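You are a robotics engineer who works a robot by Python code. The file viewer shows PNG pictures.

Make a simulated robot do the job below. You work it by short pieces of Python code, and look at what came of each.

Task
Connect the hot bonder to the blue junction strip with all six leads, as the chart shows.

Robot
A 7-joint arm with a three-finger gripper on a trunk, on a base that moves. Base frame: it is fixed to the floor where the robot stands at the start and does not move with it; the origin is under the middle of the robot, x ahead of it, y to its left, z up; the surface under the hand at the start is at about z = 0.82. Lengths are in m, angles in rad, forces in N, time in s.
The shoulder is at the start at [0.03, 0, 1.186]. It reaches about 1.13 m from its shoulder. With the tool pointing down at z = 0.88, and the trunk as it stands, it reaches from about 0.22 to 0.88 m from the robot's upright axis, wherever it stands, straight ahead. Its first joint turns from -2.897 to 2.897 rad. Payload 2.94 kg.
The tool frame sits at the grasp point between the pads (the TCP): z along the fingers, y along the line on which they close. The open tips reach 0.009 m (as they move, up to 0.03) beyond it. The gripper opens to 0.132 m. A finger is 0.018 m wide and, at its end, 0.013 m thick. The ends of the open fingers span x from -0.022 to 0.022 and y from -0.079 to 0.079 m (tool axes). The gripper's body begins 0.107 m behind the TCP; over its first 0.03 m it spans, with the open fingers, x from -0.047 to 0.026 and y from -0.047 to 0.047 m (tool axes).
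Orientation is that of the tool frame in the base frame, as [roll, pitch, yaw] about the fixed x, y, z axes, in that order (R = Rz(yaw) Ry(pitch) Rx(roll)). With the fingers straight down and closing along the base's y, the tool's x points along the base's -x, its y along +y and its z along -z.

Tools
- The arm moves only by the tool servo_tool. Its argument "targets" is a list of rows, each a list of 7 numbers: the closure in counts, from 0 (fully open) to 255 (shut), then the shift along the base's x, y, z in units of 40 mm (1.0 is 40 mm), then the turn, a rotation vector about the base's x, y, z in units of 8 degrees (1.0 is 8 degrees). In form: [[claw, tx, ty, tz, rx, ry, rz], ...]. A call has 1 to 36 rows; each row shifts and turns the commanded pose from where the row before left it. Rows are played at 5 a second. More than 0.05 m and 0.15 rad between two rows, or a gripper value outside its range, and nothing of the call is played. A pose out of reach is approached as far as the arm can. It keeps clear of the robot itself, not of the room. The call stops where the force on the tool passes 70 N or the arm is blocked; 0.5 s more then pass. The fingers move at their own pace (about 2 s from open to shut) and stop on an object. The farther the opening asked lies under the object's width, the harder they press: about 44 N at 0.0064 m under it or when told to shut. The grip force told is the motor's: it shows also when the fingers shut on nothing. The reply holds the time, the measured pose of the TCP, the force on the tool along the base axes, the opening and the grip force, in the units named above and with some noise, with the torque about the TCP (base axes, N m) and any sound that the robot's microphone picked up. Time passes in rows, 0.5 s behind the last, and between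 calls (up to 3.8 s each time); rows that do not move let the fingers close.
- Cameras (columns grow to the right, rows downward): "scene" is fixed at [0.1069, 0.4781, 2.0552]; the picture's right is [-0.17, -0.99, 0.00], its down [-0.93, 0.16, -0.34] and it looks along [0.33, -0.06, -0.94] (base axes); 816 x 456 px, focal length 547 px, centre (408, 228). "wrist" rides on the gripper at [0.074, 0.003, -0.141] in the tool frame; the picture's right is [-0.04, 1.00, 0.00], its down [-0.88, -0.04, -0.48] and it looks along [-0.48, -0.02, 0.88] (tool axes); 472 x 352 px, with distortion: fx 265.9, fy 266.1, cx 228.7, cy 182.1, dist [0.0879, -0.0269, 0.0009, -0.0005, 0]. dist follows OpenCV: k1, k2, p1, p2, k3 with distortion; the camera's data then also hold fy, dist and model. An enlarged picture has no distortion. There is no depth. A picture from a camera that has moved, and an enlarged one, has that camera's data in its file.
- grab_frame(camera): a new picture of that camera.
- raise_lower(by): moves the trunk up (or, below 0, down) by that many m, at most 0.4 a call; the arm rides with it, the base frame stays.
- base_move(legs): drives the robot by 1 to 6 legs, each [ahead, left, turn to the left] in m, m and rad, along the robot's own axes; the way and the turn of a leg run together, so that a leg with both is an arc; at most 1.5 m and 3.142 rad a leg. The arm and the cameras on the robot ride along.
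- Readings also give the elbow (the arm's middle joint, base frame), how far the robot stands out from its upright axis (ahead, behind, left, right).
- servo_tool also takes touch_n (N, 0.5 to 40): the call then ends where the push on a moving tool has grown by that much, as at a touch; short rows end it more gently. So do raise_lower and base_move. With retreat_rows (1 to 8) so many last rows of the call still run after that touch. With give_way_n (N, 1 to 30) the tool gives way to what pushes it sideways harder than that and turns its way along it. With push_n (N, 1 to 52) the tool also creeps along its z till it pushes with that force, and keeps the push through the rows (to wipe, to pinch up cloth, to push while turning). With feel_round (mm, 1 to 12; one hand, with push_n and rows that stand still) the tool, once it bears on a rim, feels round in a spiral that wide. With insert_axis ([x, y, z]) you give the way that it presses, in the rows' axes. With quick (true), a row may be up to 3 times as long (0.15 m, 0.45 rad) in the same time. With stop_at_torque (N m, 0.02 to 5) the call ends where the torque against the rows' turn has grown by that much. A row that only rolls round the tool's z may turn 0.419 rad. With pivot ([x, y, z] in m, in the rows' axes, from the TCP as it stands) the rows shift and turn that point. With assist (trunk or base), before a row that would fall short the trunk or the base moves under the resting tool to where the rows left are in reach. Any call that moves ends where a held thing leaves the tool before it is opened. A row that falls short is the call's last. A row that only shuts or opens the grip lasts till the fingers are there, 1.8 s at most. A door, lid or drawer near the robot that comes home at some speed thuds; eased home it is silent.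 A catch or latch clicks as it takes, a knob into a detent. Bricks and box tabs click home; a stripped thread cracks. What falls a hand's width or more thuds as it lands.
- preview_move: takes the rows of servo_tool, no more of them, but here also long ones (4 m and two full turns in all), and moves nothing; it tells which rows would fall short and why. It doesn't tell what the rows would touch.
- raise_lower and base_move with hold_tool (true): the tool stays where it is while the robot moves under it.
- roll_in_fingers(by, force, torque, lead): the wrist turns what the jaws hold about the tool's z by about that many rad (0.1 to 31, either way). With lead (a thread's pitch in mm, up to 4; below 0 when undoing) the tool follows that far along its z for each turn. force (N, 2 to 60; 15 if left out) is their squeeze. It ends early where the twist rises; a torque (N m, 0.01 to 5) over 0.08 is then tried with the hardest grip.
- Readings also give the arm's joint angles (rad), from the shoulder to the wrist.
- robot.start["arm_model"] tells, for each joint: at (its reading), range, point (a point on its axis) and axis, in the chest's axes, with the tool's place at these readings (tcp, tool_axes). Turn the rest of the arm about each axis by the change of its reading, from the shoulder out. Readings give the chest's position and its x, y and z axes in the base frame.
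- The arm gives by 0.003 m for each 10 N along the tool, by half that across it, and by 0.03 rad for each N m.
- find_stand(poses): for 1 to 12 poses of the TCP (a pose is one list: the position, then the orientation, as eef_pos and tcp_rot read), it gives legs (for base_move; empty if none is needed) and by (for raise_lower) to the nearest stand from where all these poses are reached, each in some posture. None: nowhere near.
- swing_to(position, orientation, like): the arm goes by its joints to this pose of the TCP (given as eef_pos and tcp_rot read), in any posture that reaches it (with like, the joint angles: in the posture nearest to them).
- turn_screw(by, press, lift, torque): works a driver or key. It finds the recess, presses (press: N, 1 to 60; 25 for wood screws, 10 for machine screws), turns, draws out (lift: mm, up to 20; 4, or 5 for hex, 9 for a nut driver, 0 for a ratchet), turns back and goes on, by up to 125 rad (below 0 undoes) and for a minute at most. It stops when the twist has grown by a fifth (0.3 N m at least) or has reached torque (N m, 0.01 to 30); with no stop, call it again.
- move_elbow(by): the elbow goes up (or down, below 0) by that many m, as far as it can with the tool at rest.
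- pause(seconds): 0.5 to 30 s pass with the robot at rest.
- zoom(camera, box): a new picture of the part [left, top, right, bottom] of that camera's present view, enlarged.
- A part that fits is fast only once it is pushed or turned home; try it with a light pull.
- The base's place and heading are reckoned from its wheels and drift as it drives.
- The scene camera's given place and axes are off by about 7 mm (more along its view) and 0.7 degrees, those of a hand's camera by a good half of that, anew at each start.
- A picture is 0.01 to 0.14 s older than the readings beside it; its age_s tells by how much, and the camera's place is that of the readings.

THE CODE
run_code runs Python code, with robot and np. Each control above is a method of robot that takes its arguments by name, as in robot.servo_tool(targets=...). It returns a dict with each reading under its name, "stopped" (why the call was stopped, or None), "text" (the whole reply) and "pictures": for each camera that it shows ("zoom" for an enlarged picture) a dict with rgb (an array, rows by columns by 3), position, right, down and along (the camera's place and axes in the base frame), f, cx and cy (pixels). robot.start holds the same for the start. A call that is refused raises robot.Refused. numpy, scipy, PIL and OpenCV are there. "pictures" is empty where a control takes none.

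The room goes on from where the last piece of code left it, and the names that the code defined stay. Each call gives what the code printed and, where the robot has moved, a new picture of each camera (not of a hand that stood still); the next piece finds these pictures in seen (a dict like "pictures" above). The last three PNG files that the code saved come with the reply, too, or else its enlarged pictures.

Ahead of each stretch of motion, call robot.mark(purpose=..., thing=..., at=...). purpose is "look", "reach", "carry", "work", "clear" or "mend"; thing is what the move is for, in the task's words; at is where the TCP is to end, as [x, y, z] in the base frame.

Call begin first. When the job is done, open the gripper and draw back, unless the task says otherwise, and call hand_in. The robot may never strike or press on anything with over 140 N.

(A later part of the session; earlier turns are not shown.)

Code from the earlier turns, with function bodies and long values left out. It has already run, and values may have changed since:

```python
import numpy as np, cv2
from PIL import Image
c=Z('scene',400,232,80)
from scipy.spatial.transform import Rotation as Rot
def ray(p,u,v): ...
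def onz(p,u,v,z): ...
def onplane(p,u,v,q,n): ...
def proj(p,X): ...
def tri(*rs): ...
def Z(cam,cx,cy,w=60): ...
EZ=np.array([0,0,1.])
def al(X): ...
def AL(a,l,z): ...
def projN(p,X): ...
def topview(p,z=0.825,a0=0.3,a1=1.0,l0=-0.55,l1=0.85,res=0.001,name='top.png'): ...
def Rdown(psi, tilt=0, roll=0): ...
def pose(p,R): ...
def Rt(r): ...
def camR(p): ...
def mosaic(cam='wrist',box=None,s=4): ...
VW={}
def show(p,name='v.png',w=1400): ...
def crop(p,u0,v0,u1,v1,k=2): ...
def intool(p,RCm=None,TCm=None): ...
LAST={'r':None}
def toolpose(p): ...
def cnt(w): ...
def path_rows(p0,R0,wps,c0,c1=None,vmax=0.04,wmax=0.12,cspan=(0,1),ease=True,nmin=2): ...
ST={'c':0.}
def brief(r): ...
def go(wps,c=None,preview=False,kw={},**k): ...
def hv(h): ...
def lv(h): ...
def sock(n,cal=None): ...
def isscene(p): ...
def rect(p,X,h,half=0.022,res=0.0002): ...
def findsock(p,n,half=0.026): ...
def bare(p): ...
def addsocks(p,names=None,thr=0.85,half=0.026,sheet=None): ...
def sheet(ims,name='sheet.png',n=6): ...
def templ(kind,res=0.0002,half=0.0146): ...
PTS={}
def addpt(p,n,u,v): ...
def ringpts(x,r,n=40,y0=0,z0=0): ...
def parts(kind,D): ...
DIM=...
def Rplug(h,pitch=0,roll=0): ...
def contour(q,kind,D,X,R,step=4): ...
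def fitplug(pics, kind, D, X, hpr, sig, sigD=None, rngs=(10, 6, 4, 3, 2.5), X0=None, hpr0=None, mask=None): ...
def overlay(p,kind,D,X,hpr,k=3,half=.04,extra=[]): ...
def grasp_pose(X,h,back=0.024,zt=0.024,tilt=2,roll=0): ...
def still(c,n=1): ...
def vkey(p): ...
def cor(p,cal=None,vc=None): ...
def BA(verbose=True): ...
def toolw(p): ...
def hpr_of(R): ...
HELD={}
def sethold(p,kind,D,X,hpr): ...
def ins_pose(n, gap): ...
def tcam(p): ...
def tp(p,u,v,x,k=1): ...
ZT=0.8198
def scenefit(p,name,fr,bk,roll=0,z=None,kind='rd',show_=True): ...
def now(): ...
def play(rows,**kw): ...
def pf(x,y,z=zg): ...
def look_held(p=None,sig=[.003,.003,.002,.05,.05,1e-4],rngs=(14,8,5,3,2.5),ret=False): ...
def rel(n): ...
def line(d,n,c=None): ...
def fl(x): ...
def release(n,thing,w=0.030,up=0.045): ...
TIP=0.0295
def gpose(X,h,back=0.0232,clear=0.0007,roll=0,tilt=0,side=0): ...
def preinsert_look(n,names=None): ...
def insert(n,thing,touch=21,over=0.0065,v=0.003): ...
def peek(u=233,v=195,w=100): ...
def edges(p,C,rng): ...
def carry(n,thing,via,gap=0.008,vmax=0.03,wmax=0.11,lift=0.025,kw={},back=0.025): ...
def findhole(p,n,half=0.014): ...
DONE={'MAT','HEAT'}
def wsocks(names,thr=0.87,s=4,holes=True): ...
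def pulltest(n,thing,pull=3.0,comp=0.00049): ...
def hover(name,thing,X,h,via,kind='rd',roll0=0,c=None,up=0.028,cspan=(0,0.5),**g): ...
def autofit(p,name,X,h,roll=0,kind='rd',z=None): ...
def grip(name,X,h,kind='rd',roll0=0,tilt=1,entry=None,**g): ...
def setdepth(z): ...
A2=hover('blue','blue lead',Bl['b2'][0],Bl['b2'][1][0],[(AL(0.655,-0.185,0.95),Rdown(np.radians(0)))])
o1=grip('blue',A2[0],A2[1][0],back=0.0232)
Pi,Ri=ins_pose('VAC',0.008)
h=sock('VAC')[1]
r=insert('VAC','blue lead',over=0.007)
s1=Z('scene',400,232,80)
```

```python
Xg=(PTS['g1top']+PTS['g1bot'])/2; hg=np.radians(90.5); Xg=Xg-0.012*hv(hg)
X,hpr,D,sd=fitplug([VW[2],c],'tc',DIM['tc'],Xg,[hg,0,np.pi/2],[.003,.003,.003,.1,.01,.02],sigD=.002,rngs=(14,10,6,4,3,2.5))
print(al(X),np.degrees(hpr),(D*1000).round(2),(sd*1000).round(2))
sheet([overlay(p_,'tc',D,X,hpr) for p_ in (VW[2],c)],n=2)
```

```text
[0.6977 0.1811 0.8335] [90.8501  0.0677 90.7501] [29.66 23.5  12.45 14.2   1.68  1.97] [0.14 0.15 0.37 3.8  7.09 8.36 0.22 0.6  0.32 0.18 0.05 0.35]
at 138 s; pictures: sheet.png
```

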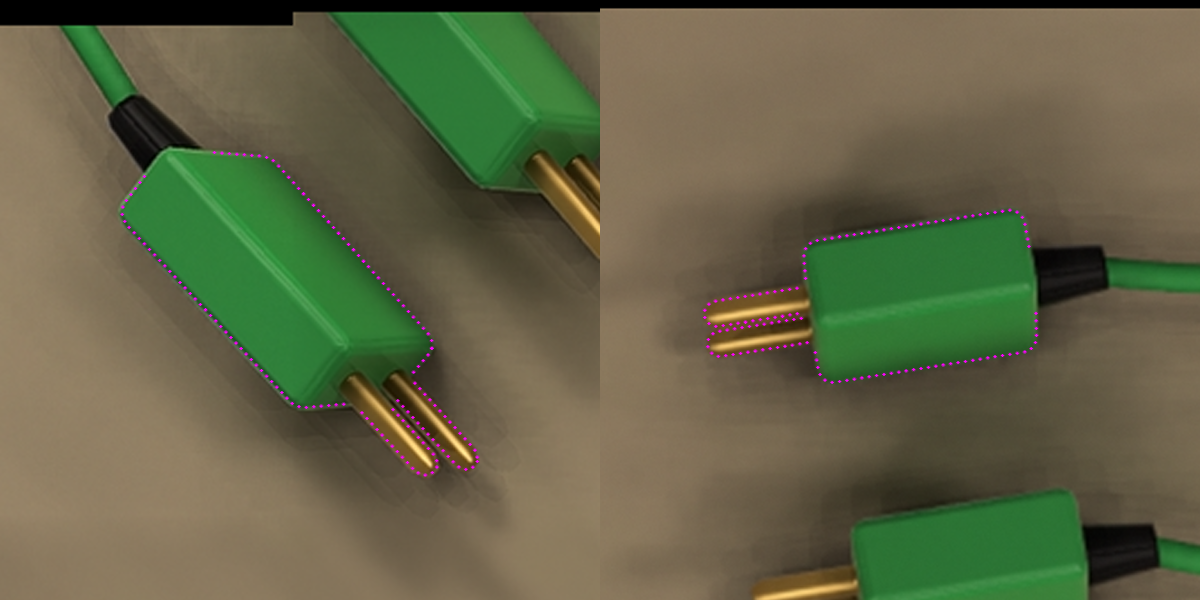

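```python
DIM['tc']=[.0298,.0243,.0124,.0142,.0017,.0019]
def tcscene(p,name,f_,b_,up=True):
    q=cor(p); z=ZT+(DIM['tc'][1] if up else DIM['tc'][2])/2; F_=onz(q,*f_,z); B_=onz(q,*b_,z)
    return autofit(p,name,F_,np.arctan2(*(F_-B_)[1::-1]),np.pi/2 if up else 0,'tc')
Gn={'g1':tcscene(s1,'green',(306,173),(433,154)),'g2':tcscene(s1,'green',(335,331),(464,312))}
release('VAC','blue lead',w=0.026)
def tip_pose(X,h,ypad,ztip,side,w=0.034,back=0.023):
    # side=-1: tip to the right (pushed by the two fingers); +1: to the left (by the thumb). ypad: pushing pad, counted along the tipping way
    P=X-back*hv(h)+side*(ypad+w/2)*lv(h); P=P.copy(); P[2]=ZT+TIP+ztip; return P,Rdown(h,np.radians(1))
Xg,hg=Gn['g1'][0],Gn['g1'][1][0]; Ph,Rh=tip_pose(Xg,hg,-0.009,0.040,-1)
robot.mark(purpose='reach',thing='green lead',at=fl(tip_pose(Xg,hg,-0.009,0.017,-1)[0]))
r=go([(AL(0.715,0.55,0.97),Rdown(np.radians(33))),(AL(0.69,0.27,0.99),Rdown(np.radians(78))),(Ph+0.04*EZ,Rh),(Ph,Rh)],c=cnt(0.034))
p=Z('wrist',240,172,118); A2=autofit(p,'green',Xg,hg,np.pi/2,'tc'); sheet([Gn['g1'][2],Gn['g2'][2],A2[2]],n=3)
```

```text
green [0.6985 0.181  0.8319] [90.   0.1 89.8]
green [0.6622 0.1957 0.8319] [87.5 -0.  89.9]
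t 140.8 al [0.7529 0.5952 0.9317] head 26.0 zaxis [ 0.03   0.01  -0.999] F(a,l,z) [ 0.4 -0.5  0.2] T [0.03 0.01 0.  ] open 0.026 grip 0.1 | stopped: None
   > joints allow a turn about the tool's z of: [2.443, -3.491]
t 144.6 al [0.6943 0.157  0.8896] head 90.0 zaxis [-0.005  0.016 -1.   ] F(a,l,z) [ 0.6 -0.4 -0.3] T [0.02 0.   0.02] open 0.0336 grip 0.0 | stopped: None
   > joints allow a turn about the tool's z of: [4.189, -1.745]
   err mm [-2.2  0.2  0.3] deg [-0.1   0.28 -0.05] rows 16 q [0.024, 0.494, 0.572, 1.391, 0.026, 0.679, -1.21]
green [0.6989 0.1813 0.832 ] [89.9  0.  90. ]
at 145 s; pictures: scene, wrist, sheet.png
```

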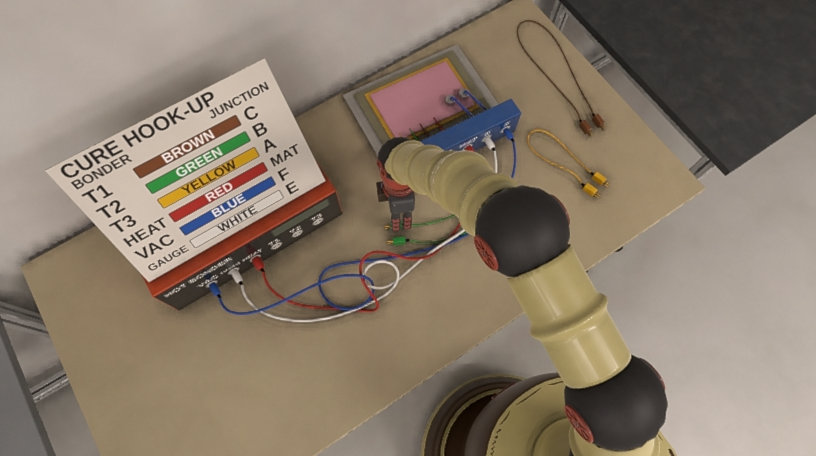

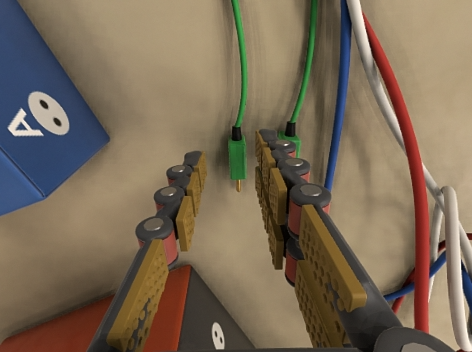

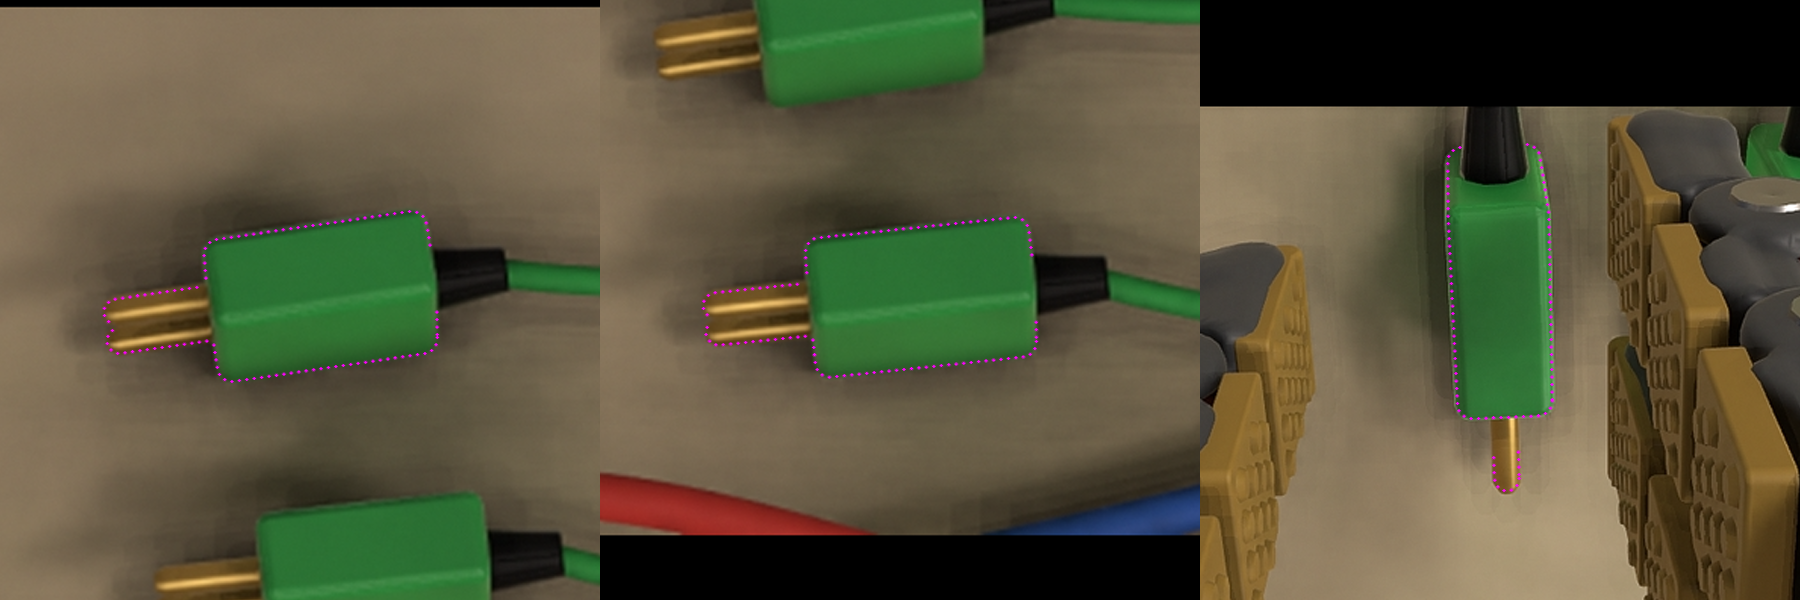

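```python
def tipover(name,thing,X,h,side,w=0.034,far=0.008):
    P=lambda y,z:tip_pose(X,h,y,z,side,w)
    end=P(0.0185-w/2,0.026)
    robot.mark(purpose='work',thing=thing,at=fl(end[0]))
    p0,R0=now()
    rows=path_rows(p0,R0,[P(-0.0095,0.027),P(-0.0085,0.0165)],ST['c'],vmax=0.008,ease=False)+path_rows(*P(-0.0085,0.0165),[P(0.0,0.0205),P(far,0.0235),end],ST['c'],vmax=0.0045,ease=False)
    r=play(rows); p=Z('wrist',233,172,118); return p
p=tipover('green','green lead',A2[0],A2[1][0],-1)
Xf=A2[0]-0.0185*lv(A2[1][0]); Xf[2]=ZT+0.0062
A3=autofit(p,'green',Xf,A2[1][0],0,'tc'); sheet([A3[2]],n=1)
```

```text
t 146.9 al [0.7072 0.1527 0.8756] head 89.9 zaxis [-0.003  0.015 -1.   ] F(a,l,z) [ 0.  -0.2  0. ] T [ 0.01 -0.01  0.02] open 0.0336 grip 0.1 | stopped: None
   > joints allow a turn about the tool's z of: [4.189, -1.745]
green [0.7165 0.1752 0.826 ] [94.6  0.   0.6]
at 147 s; pictures: scene, wrist, sheet.png
```

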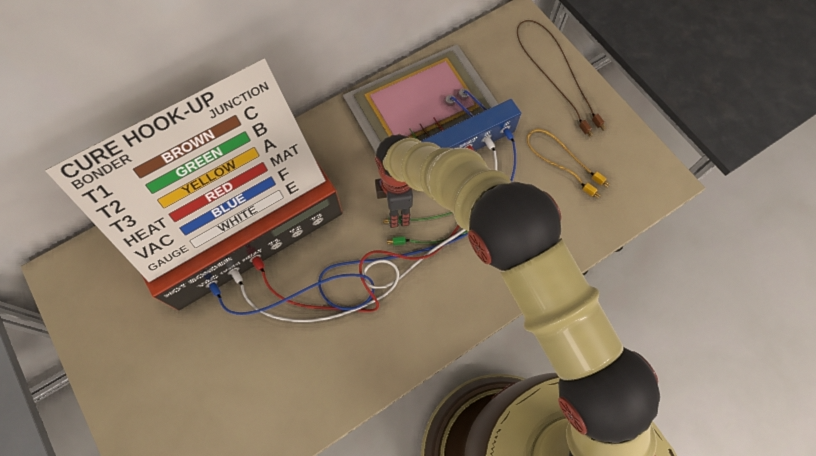

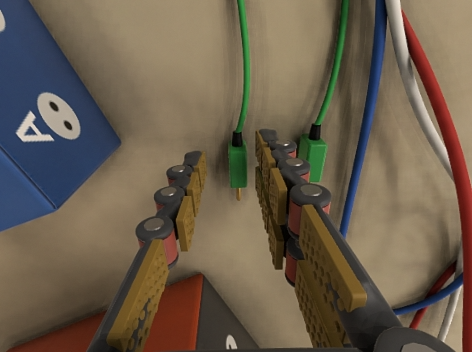

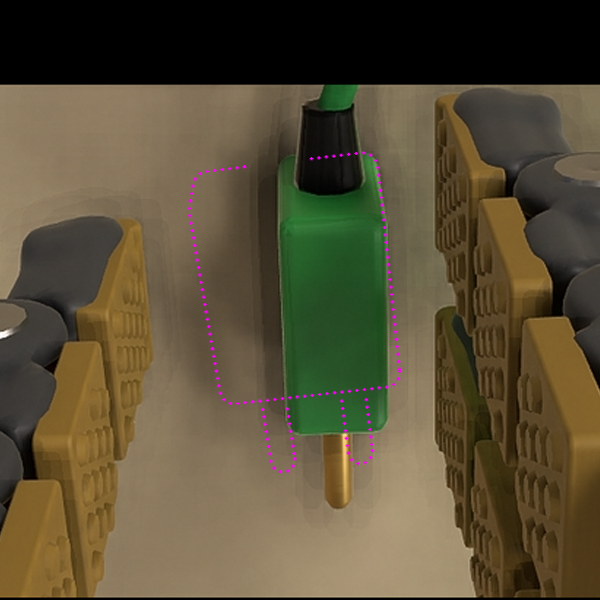

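```python
Xs=A2[0]-0.0142*lv(A2[1][0]); A3=autofit(p,'green',Xs,A2[1][0],np.pi/2,'tc')
def roll_wps(X,h,side,w,angles,press=0.0012,over=0.004,back=0.015):
    # side=-1: lay it to the right with the thumb's edge; +1: to the left with the two fingers' edge
    Wd,Tk=DIM['tc'][1],DIM['tc'][2]; R=Rdown(h); out=[]
    def P(y,z):
        q=X-back*hv(h)+side*(y-w/2)*lv(h); q=q.copy(); q[2]=ZT+TIP+z; return q,R
    for t in np.radians(angles):
        out.append(P(Tk/2-over*np.cos(t)+Wd*np.sin(t),Wd*np.cos(t)+over*np.sin(t)-press))
    return P,out
Xs,hs=A3[0],A3[1][0]; P,arc=roll_wps(Xs,hs,-1,0.028,[0,10,20,30,40,50,60])
for q_,_ in arc: print((Rplug(hs).T@(q_-Xs)*1000).round(1),round((q_[2]-ZT-TIP)*1000,1))
p0,R0=now(); print('now',(Rplug(hs).T@(p0-Xs)*1000).round(1),(p0[2]-ZT-TIP)*1000)
sheet([A3[2]],n=1)
```

```text
green [0.7131 0.1756 0.832 ] [89.4  0.2 90.3]
[-15.   11.8  40.4] 23.1
[-15.    7.5  40.7] 23.4
[-15.    3.2  40.3] 23.0
[-15.   -0.9  39.1] 21.8
[-15.   -4.8  37.3] 20.0
[-15.   -8.2  34.8] 17.5
[-15.  -11.2  31.7] 14.4
now [-23.4  -4.   43.5] 26.262186749851786
at 147 s; pictures: sheet.png
```

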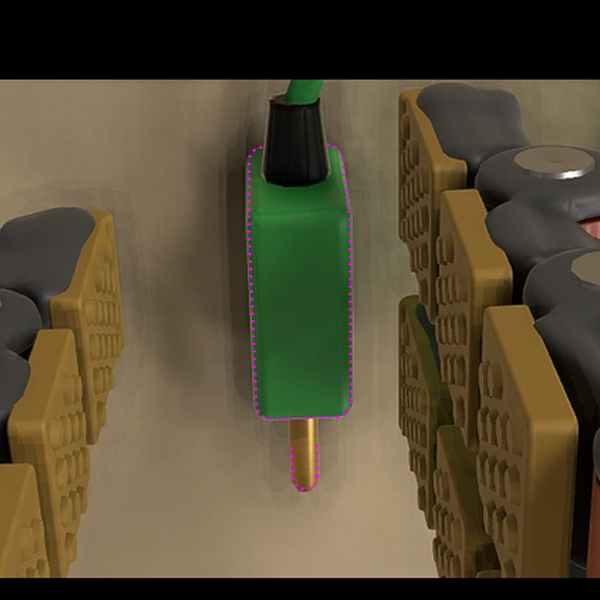

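```python
robot.mark(purpose='mend',thing='green lead',at=fl(arc[-1][0]))
a0=P(0.0022,0.0275); p0,R0=now()
rows=path_rows(p0,R0,[((p0+a0[0])/2+0.002*EZ,a0[1]),a0],cnt(0.028),vmax=0.004,ease=False)+line(-0.0055*EZ,5,cnt(0.028))
r=play(rows,touch_n=2.5); t,R=now(); print('tip height',(t[2]-ZT-TIP)*1000,(Rplug(hs).T@(t-Xs)*1000).round(1))
peek(233,180,118)
```

```text
t 149.3 al [0.6966 0.167  0.873 ] head 89.5 zaxis [ 0.005  0.002 -1.   ] F(a,l,z) [0.5 0.7 0.7] T [ 0.02 -0.01  0.  ] open 0.0274 grip 0.0 | stopped: stopped in row 10: the force on the tool changed by as much as was asked; the commanded pose now lies on the row's line, as far along as the tool got
   > joints allow a turn about the tool's z of: [4.014, -1.745]
   > stopped in row 10: the force on the tool changed by as much as was asked; the commanded pose now lies on the row's line, as far along as the tool got
tip height 23.708775758103567 [-14.7  11.5  41. ]
at 149 s; pictures: scene, wrist, v.png
```

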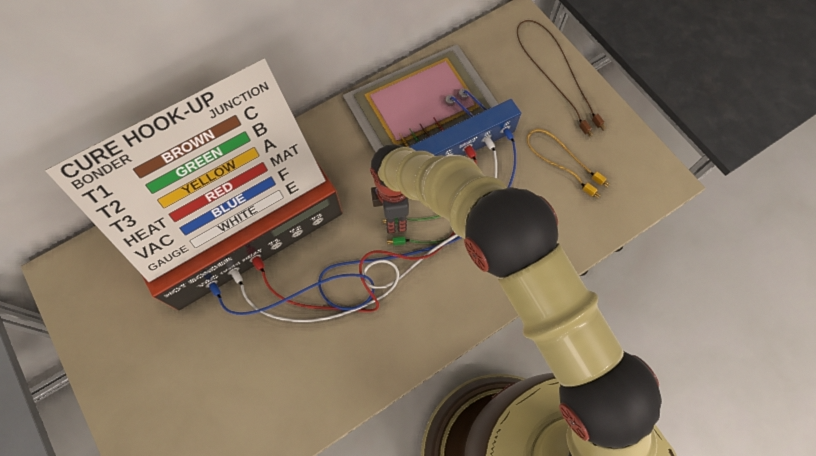

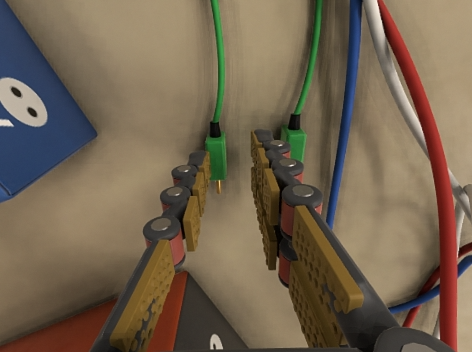

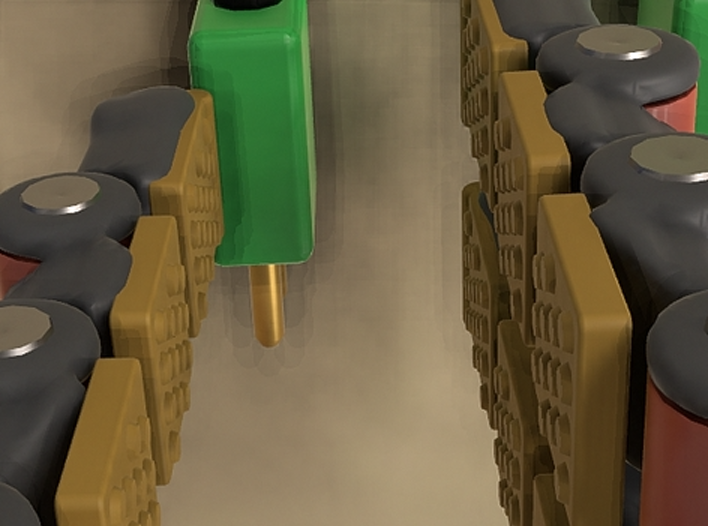

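```python
t,R=now(); P,arc=roll_wps(Xs,hs,-1,0.028,[0,5,13,21,29,37,45,53,60],press=0)
pts=[t]+[t+(q_-arc[0][0])-0.0009*EZ for q_,_ in arc[1:]]
rows=[line(b_-a_,1)[0] for a_,b_ in zip(pts[:-1],pts[1:])]
r=play(rows); p=peek(240,175,157)
```

```text
t 151.2 al [0.7175 0.1573 0.8634] head 89.5 zaxis [ 0.006  0.002 -1.   ] F(a,l,z) [-0.1 -0.7 -0.1] T [ 0.01 -0.02  0.03] open 0.0274 grip 0.1 | stopped: None
   > joints allow a turn about the tool's z of: [4.189, -1.745]
at 151 s; pictures: scene, wrist, v.png
```

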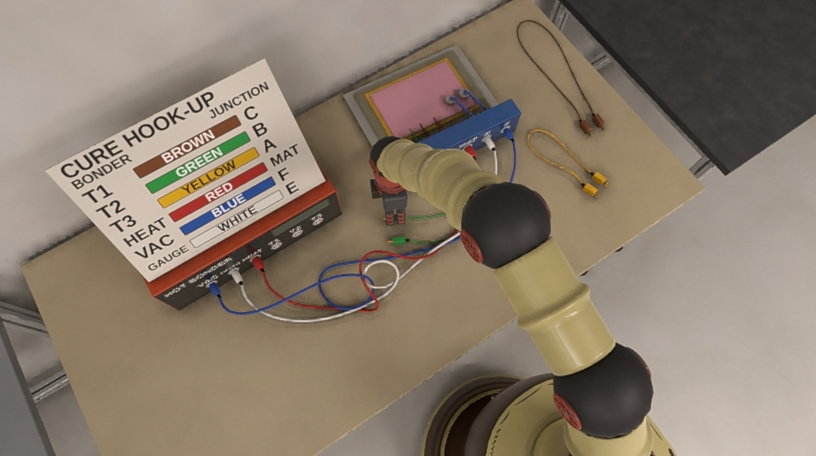

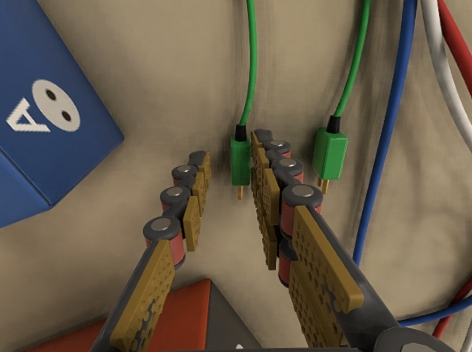

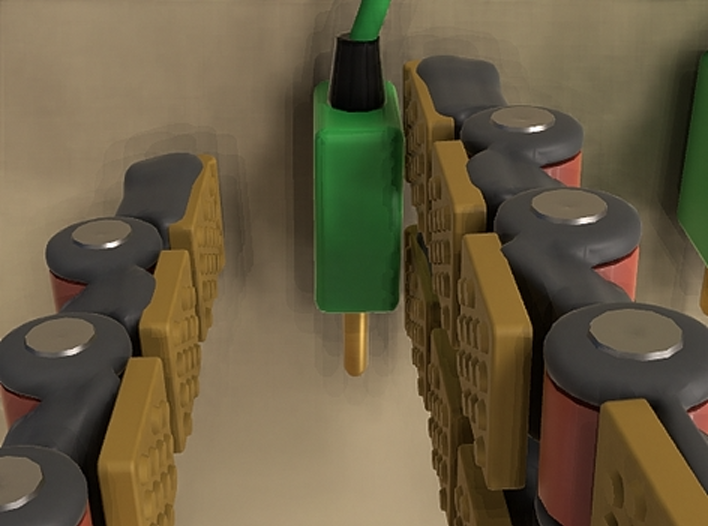

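```python
p=Z('wrist',240,172,118); A3=autofit(p,'green',Xs-0.004*lv(hs),hs,np.pi/2,'tc'); Xs,hs=A3[0],A3[1][0]
W=0.036
P,arc=roll_wps(Xs,hs,+1,W,[0,5,13,21,29,37,45],press=0,over=0.005)
robot.mark(purpose='mend',thing='green lead',at=fl(arc[-1][0]))
p0,R0=now(); a0=P(0.0012,0.0275)
rows=path_rows(p0,R0,[(p0+0.012*EZ+0.001*lv(hs),R0),(a0[0]+0.001*EZ+0.004*lv(hs),a0[1]),a0],cnt(W),vmax=0.005,ease=False)+line(-0.0055*EZ,5,cnt(W))
r=play(rows,touch_n=2.5); t,R=now(); print('tip height',(t[2]-ZT-TIP)*1000,(Rplug(hs).T@(t-Xs)*1000).round(1))
if r['stopped']:
    pts=[t]+[t+(q_-arc[0][0])-0.0012*EZ for q_,_ in arc[1:]]
    rows=[line(b_-a_,1)[0] for a_,b_ in zip(pts[:-1],pts[1:])]
    r=play(rows+still(ST['c'],1))
p=peek(250,175,157)
```

```text
green [0.718  0.1723 0.832 ] [87.4  0.4 89.8]
t 153.9 al [0.7257 0.1517 0.8736] head 87.4 zaxis [-0.005 -0.002 -1.   ] F(a,l,z) [ 0.4  0.2 -0.3] T [0.   0.   0.03] open 0.036 grip 0.0 | stopped: stopped in row 10: the force on the tool changed by as much as was asked; the commanded pose now lies on the row's line, as far along as the tool got
   > joints allow a turn about the tool's z of: [4.014, -1.745]
   > stopped in row 10: the force on the tool changed by as much as was asked; the commanded pose now lies on the row's line, as far along as the tool got
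tip height 24.31093226396383 [-15.1 -16.1  41.6]
t 155.3 al [0.7096 0.1597 0.8689] head 87.3 zaxis [-0.003 -0.003 -1.   ] F(a,l,z) [-0.6 -0.1 -0.5] T [-0.03 -0.03 -0.01] open 0.0356 grip 0.0 | stopped: None
   > joints allow a turn about the tool's z of: [4.014, -1.745]
at 155 s; pictures: scene, wrist, v.png
```

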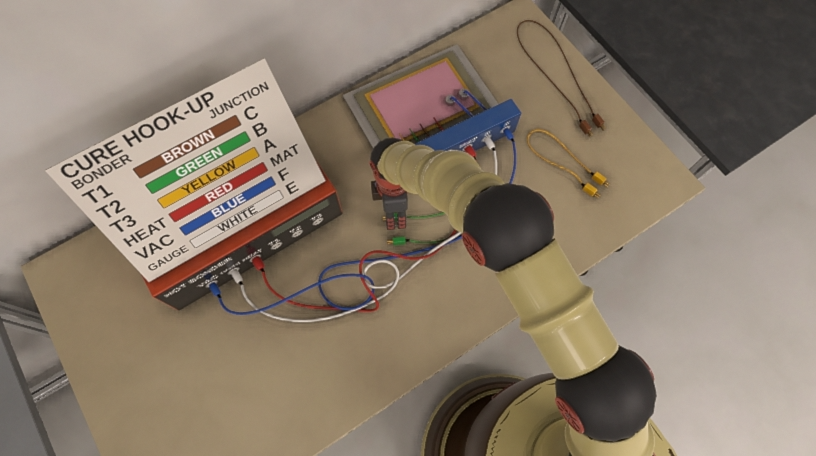

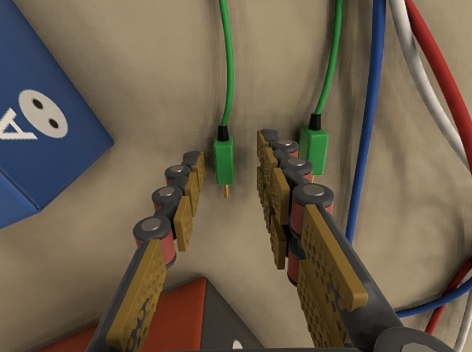

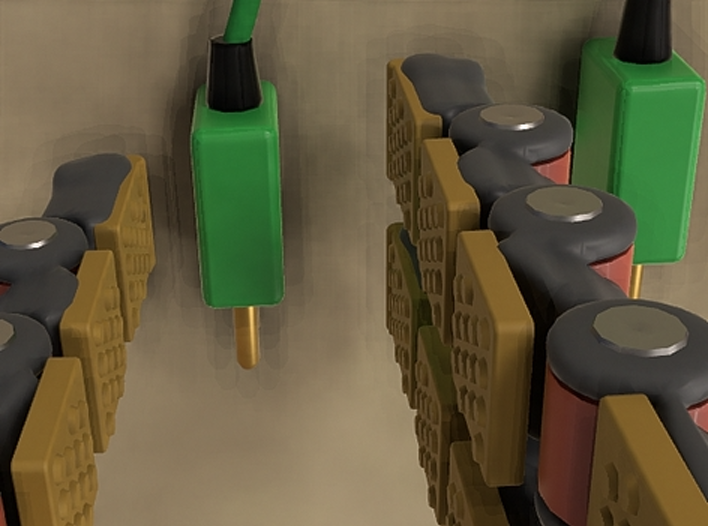

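```python
p=Z('wrist',230,172,118); A3=autofit(p,'green',Xs,hs,np.pi/2,'tc'); Xs,hs=A3[0],A3[1][0]
def lay_rows(X,h,side,w,c,press=0.0016,over=0.006,back=0.015,angles=(0,6,14,22,30,38,46,54,60)):
    Wd,Tk=DIM['tc'][1],DIM['tc'][2]; R=Rdown(h)
    def P(y,z):
        q=X-back*hv(h)+side*(y-w/2)*lv(h); q=q.copy(); q[2]=ZT+TIP+z; return q
    y0=Tk/2-over; pts=[P(y0,Wd+0.003),P(y0,Wd+0.0005)]+[P(y0+Wd*np.sin(t),max(Wd*np.cos(t)-press,Tk)) for t in np.radians(angles)]
    return pts,R,[line(b_-a_,1,c)[0] for a_,b_ in zip(pts[:-1],pts[1:])]
pts,R,rows=lay_rows(Xs,hs,+1,W,ST['c']); p0,R0=now()
robot.mark(purpose='mend',thing='green lead',at=fl(pts[-1]))
rows=path_rows(p0,R0,[(p0+0.007*EZ-0.003*lv(hs),R),(pts[0]+0.001*EZ+0.003*lv(hs),R),(pts[0],R)],ST['c'],vmax=0.005,ease=False)+rows[:7]
r=play(rows+still(ST['c'],1)); t,_=now(); print('tip height',(t[2]-ZT-TIP)*1000,(Rplug(hs).T@(t-Xs)*1000).round(1))
p=peek(250,175,157)
```

```text
green [0.7209 0.1719 0.832 ] [87.2  0.2 90.3]
t 158.7 al [0.7163 0.1573 0.8668] head 87.4 zaxis [ 0.004  0.004 -1.   ] F(a,l,z) [0.4 0.4 0.5] T [-0.02 -0.04 -0.01] open 0.0356 grip 0.0 | stopped: None
   > joints allow a turn about the tool's z of: [4.014, -1.745]
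tip height 17.48734688044504 [-15.2  -2.4  34.8]
at 159 s; pictures: scene, wrist, v.png
```

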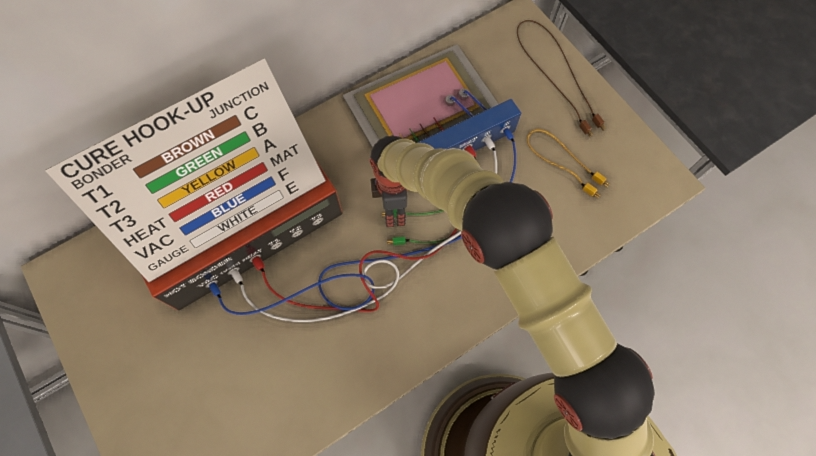

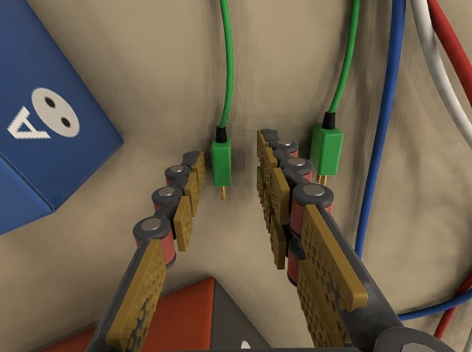

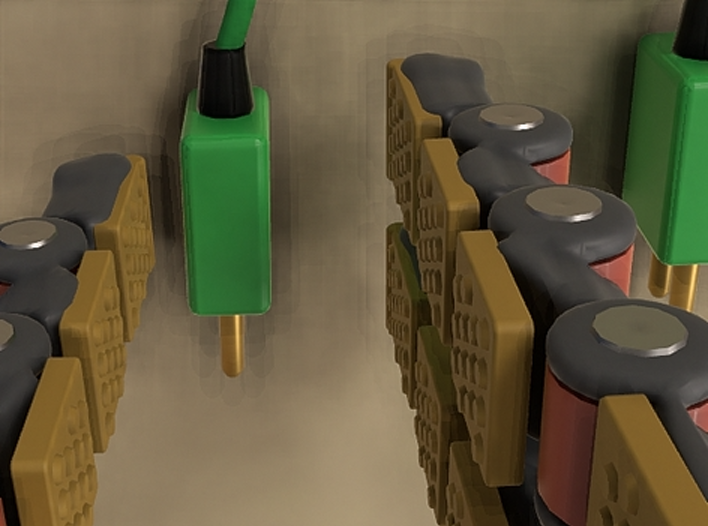

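```python
t2=Z('wrist',55,112,78); Image.fromarray(t2['rgb']).resize((1416,1056),Image.BICUBIC).save('t2.png')
im=rect(cor(t2),sock('A')[0],sock('A')[1],0.016,0.00004); Image.fromarray(im).save('ra.png')
t3=Z('wrist',325,150,78); Image.fromarray(t3['rgb']).resize((944,704),Image.BICUBIC).save('t3.png')
```

```text
at 159 s; pictures: t2.png, ra.png, t3.png
```

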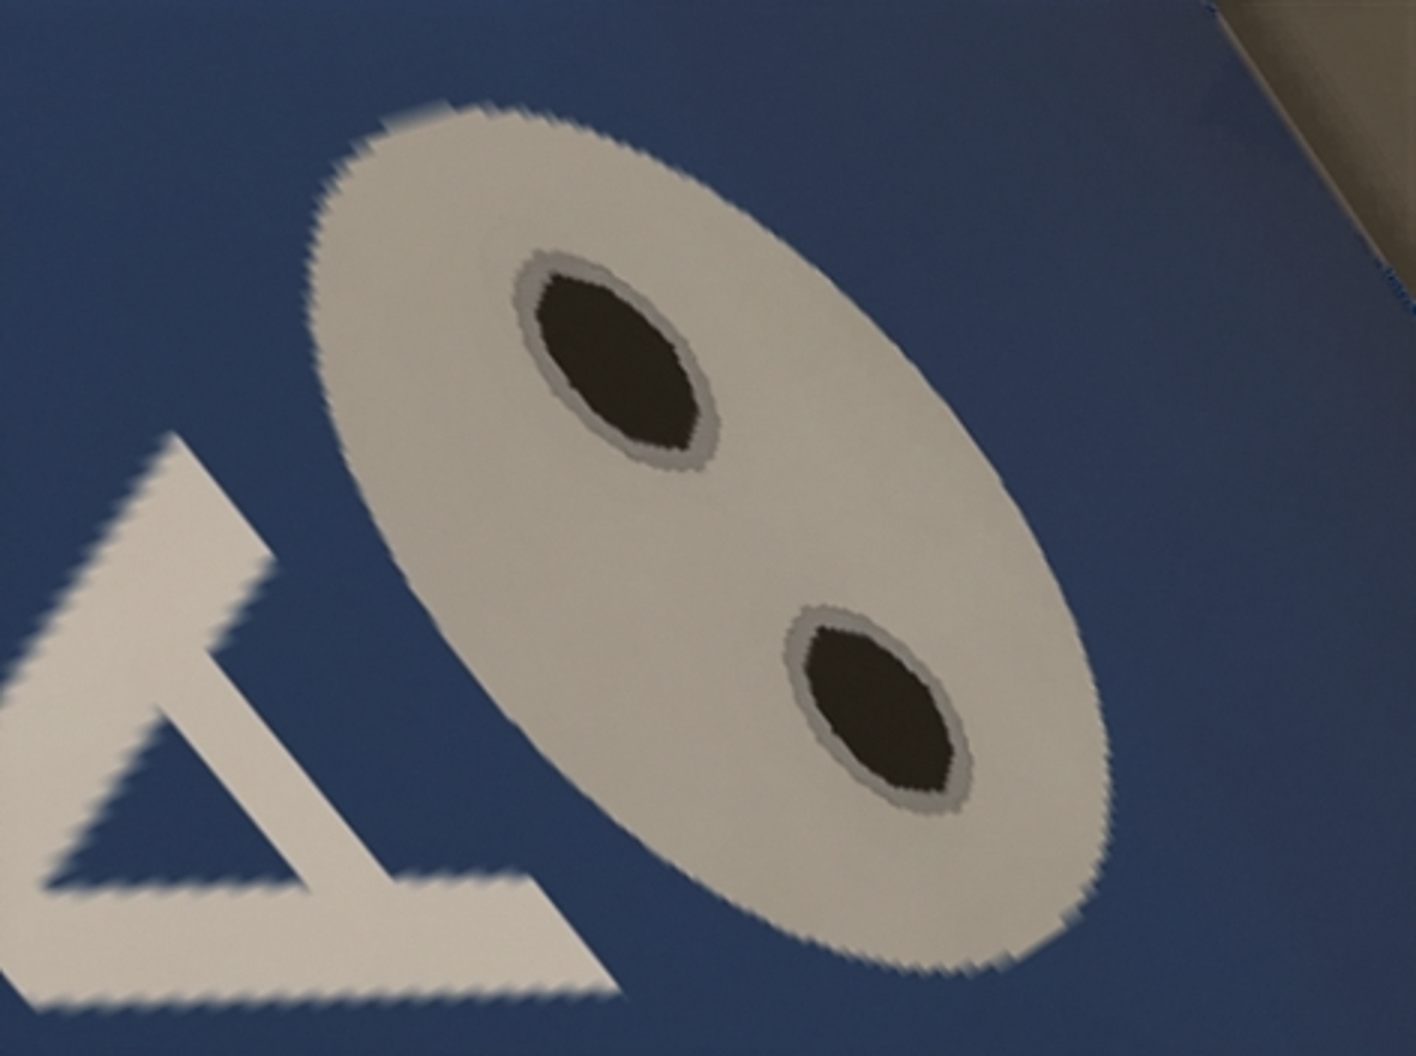

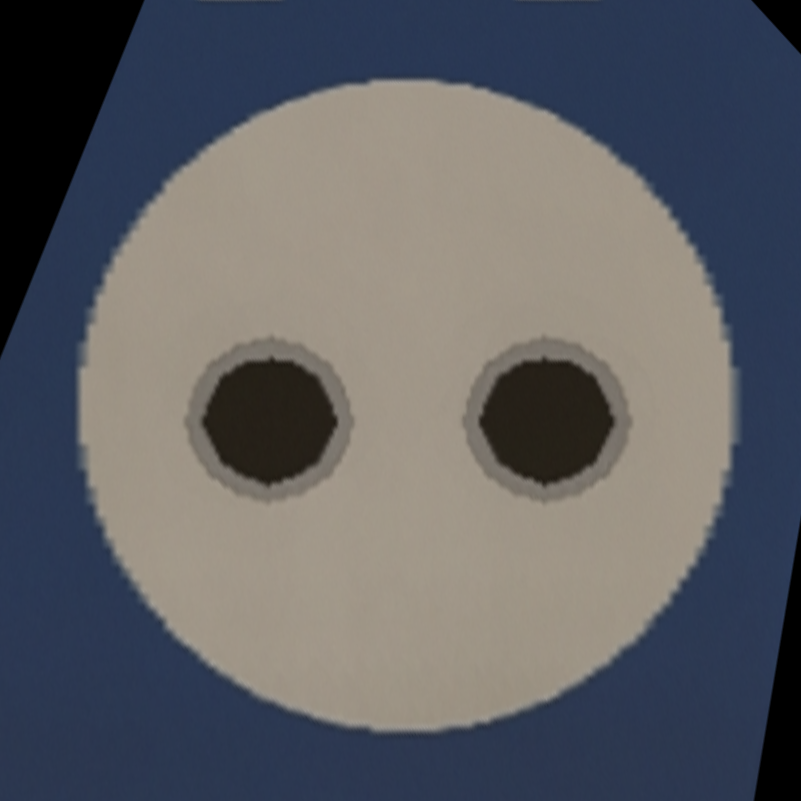

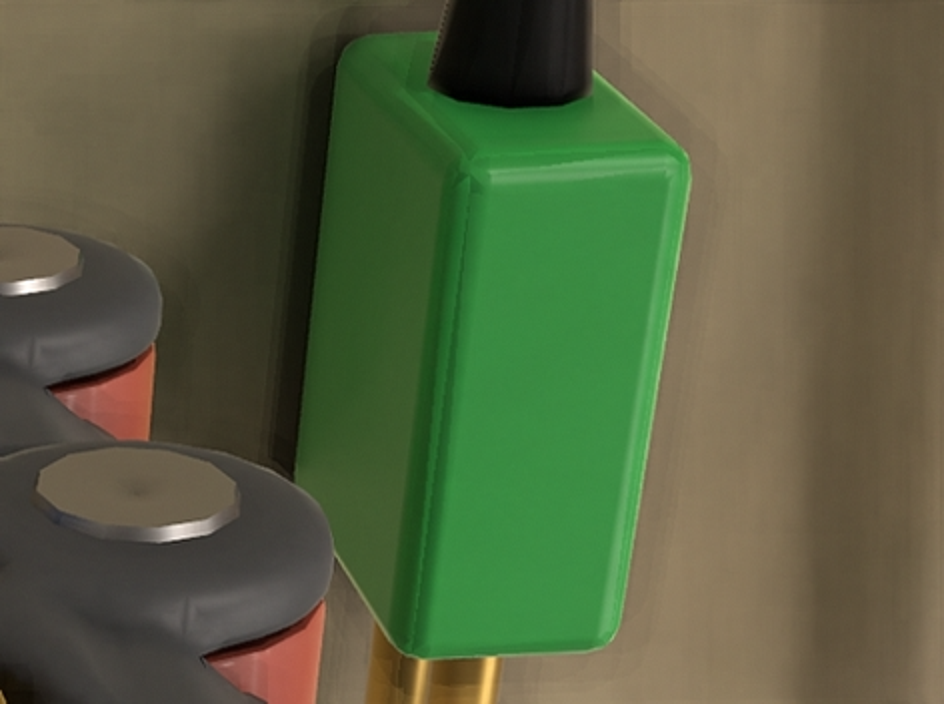

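```python
p=Z('wrist',225,172,118); A3=autofit(p,'green',Xs-0.007*lv(hs),hs,np.pi/2,'tc'); Xs,hs=A3[0],A3[1][0]
Pg_=Xs-0.015*hv(hs); Pg_[2]=ZT+TIP+0.0125; Rg=Rdown(hs); p0,R0=now()
robot.mark(purpose='mend',thing='green lead',at=fl(Pg_))
r=play(path_rows(p0,R0,[(Pg_,Rg)],ST['c'],cnt(0.022),vmax=0.003,ease=False)+still(cnt(0.008),2))
t,R=now(); HELD.update(kind='tc',D=DIM['tc'],x=R.T@(Xs-t)*[1,0,1],R=R.T@Rplug(hs,0,np.pi/2)); o1=look_held()
def held_pose(X,h,roll):
    R=Rplug(h,0,roll)@HELD['R'].T; return X-R@HELD['x'],R
wp=[held_pose(Xs+0.03*EZ,hs,np.pi/2),held_pose(AL(0.725,0.175,ZT+0.085),hs,np.radians(90-70))]
print(wp[1][1][:,2],al(wp[1][1][:,2])); go(wp,preview=True,vmax=0.02); sheet([o1],n=1)
```

```text
green [0.7287 0.1682 0.832 ] [85.6  0.3 90. ]
t 160.6 al [0.7218 0.1551 0.8616] head 85.4 zaxis [-0.001 -0.002 -1.   ] F(a,l,z) [0.3 0.5 0.2] T [ 0.02 -0.01 -0.03] open 0.0134 grip 28.7 | stopped: None
   > mean force: [0.15, 0.27, 1.41]
   > joints allow a turn about the tool's z of: [4.014, -1.92]
in hand mm [-14.4  -0.1  29.1] axis [-1.    -0.001 -0.023] side [ 0.023 -0.002 -1.   ]
   plug at [0.7291 0.1681 0.8325] [85.4  1.2 90.1] sd [0.45 0.14 0.73] [0.2 0.7 0.9]
[ 0.9353 -0.0962 -0.3404] [ 0.8178 -0.464  -0.3404]
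14 every row is in reach
at 161 s; pictures: scene, wrist, sheet.png
```

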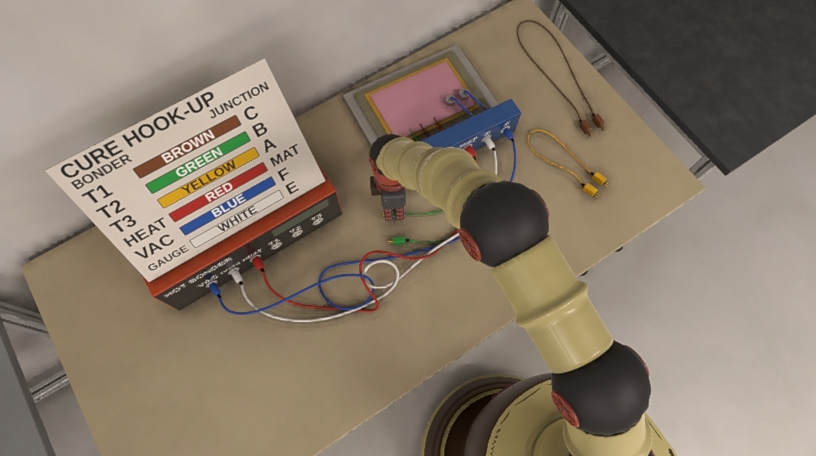

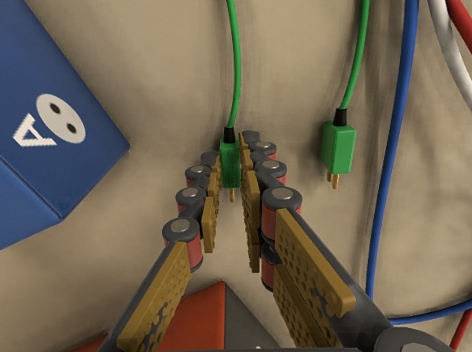

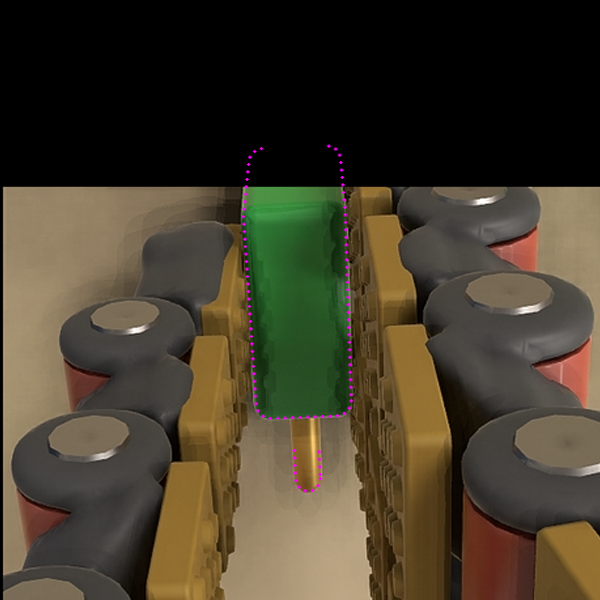

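```python
robot.mark(purpose='mend',thing='green lead',at=fl(wp[-1][0]))
r=go(wp,vmax=0.02)
s1=Z('scene',410,232,130); show(s1,'s1.png'); p=peek(233,170,200)
```

```text
t 163.9 al [0.694  0.1761 0.9146] head 84.5 zaxis [ 0.935 -0.094 -0.341] F(a,l,z) [-1.   0.2 -0.4] T [-0.02 -0.   -0.01] open 0.0134 grip 28.6 | stopped: None
   > joints allow a turn about the tool's z of: [1.745, -4.363]
   err mm [-0.1  0.1 -0.1] deg [-0.13  0.08  0.16] rows 14 q [-0.318, -0.093, 1.684, 1.103, -2.126, 0.949, 1.161]
at 164 s; pictures: scene, wrist, s1.png, v.png
```

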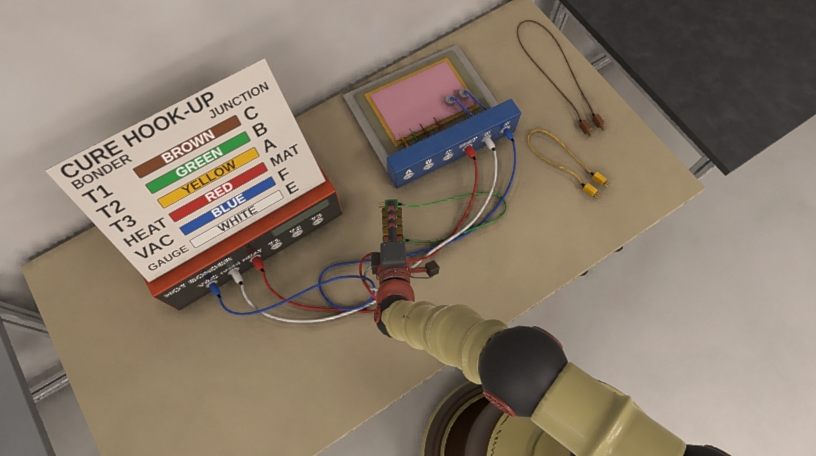

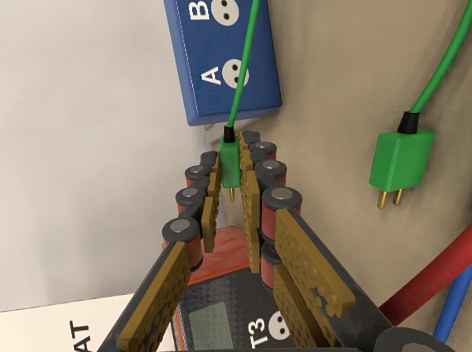

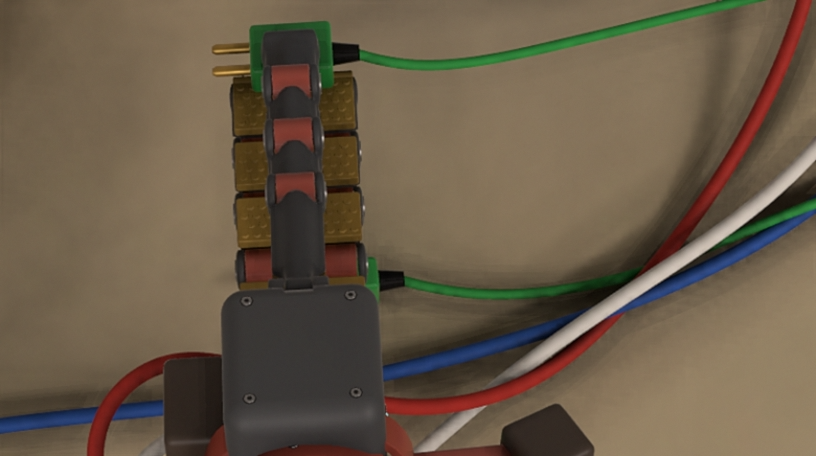

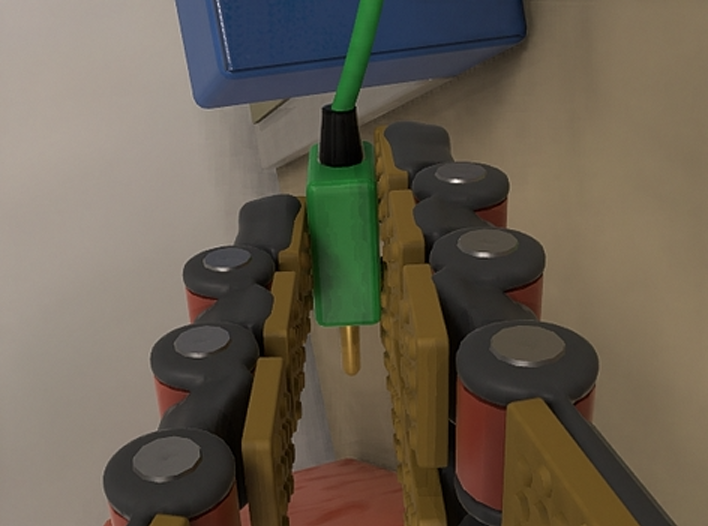

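```python
def lay_pose(C,h,lean,side,w=0.0175,clear=0.0005):
    # C: where the plug's middle is, seen from above. side +1: hand leans to the plug's left
    R=Rdown(h,roll=-side*np.radians(lean)); corner=np.array([0,side*(w/2+0.0134),TIP])
    P=np.array(C,float)-R@np.array([0,0,TIP]); P[2]=ZT+clear-(R@corner)[2]; return P,R
Cg=AL(0.757,0.175,0); Pl,Rl=lay_pose(Cg,hs,60,+1); print(al(Pl),al(Rl[:,2]))
Xp=Pl+Rl@HELD['x']; Rp=Rl@HELD['R']; print('plug low edge',min((Xp+Rp@np.array([-.015,sy*.0122,sz*.0067]))[2] for sy in(-1,1) for sz in(-1,1))-ZT)
p0,R0=now(); wp=[(Pl+0.025*EZ,Rl),(Pl+0.003*EZ,Rl)]
rows=path_rows(p0,R0,wp,ST['c'],vmax=0.015)+line(-0.006*EZ,4)+line(0.018*lv(hs),3)
print(robot.preview_move(targets=rows)['text'])
wq=cor(robot.grab_frame(camera='wrist')['pictures']['wrist'])
# height of the red loop: wrist ray against the scene's curve
for u,v in [(395,310),(430,282),(465,250)]:
    best=min((tri(ray(wq,u,v),ray(cor(s1),a_,b_))[1][0],a_,b_) for a_,b_ in [(95,440),(105,405),(125,378),(160,359),(200,355),(220,357),(400,406),(450,405),(500,393)])
    print(al(tri(ray(wq,u,v),ray(cor(s1),best[1],best[2]))[0]),best)
```

```text
[0.7345 0.1871 0.8542] [ 0.7636 -0.4085 -0.5   ]
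plug low edge 0.007908096047781976
every row is in reach
[0.5665 0.1923 0.9376] (0.0001, 450, 405)
[0.5679 0.1913 0.9309] (0.0005, 450, 405)
[0.586  0.1999 0.8982] (0.0003, 400, 406)
at 164 s; pictures: scene, wrist
```

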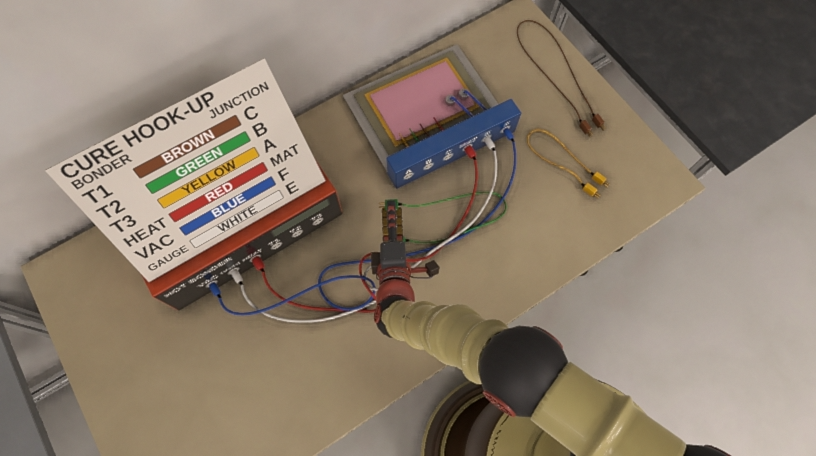

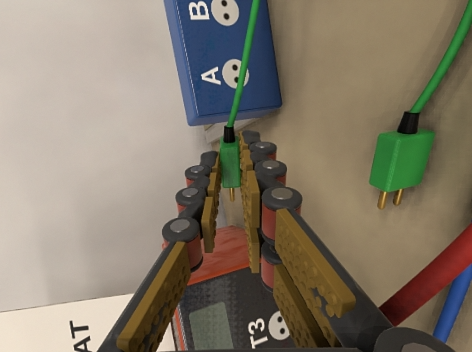

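```python
robot.mark(purpose='mend',thing='green lead',at=fl(Pl))
r=go([(Pl+0.03*EZ,Rl),(Pl+0.006*EZ,Rl)],vmax=0.015)
r=play(line(-0.016*EZ,9),touch_n=3); t,R=now(); print('below plan mm',(Pl[2]-t[2])*1000)
p=peek(240,170,157)
```

```text
t 165.7 al [0.734  0.1877 0.8598] head 85.4 zaxis [ 0.863 -0.069 -0.501] F(a,l,z) [ 0.  -0.2 -0.1] T [0.03 0.03 0.  ] open 0.0134 grip 27.9 | stopped: None
   > joints allow a turn about the tool's z of: [1.92, -4.363]
   err mm [-0.5  0.6 -0.4] deg [ 0.04  0.07 -0.14] rows 8 q [-0.276, 0.101, 1.578, 0.974, -2.065, 0.745, 1.082]
t 168.1 al [0.7362 0.1864 0.8489] head 85.4 zaxis [ 0.863 -0.068 -0.501] F(a,l,z) [-0.  -0.9  0.9] T [-0.02 -0.01  0.  ] open 0.0134 grip 28.5 | stopped: stopped in row 9: the force on the tool changed by as much as was asked; the commanded pose now lies on the row's line, as far along as the tool got
   > joints allow a turn about the tool's z of: [1.92, -4.363]
   > stopped in row 9: the force on the tool changed by as much as was asked; the commanded pose now lies on the row's line, as far along as the tool got
below plan mm 5.378844006023065
at 168 s; pictures: scene, wrist, v.png
```

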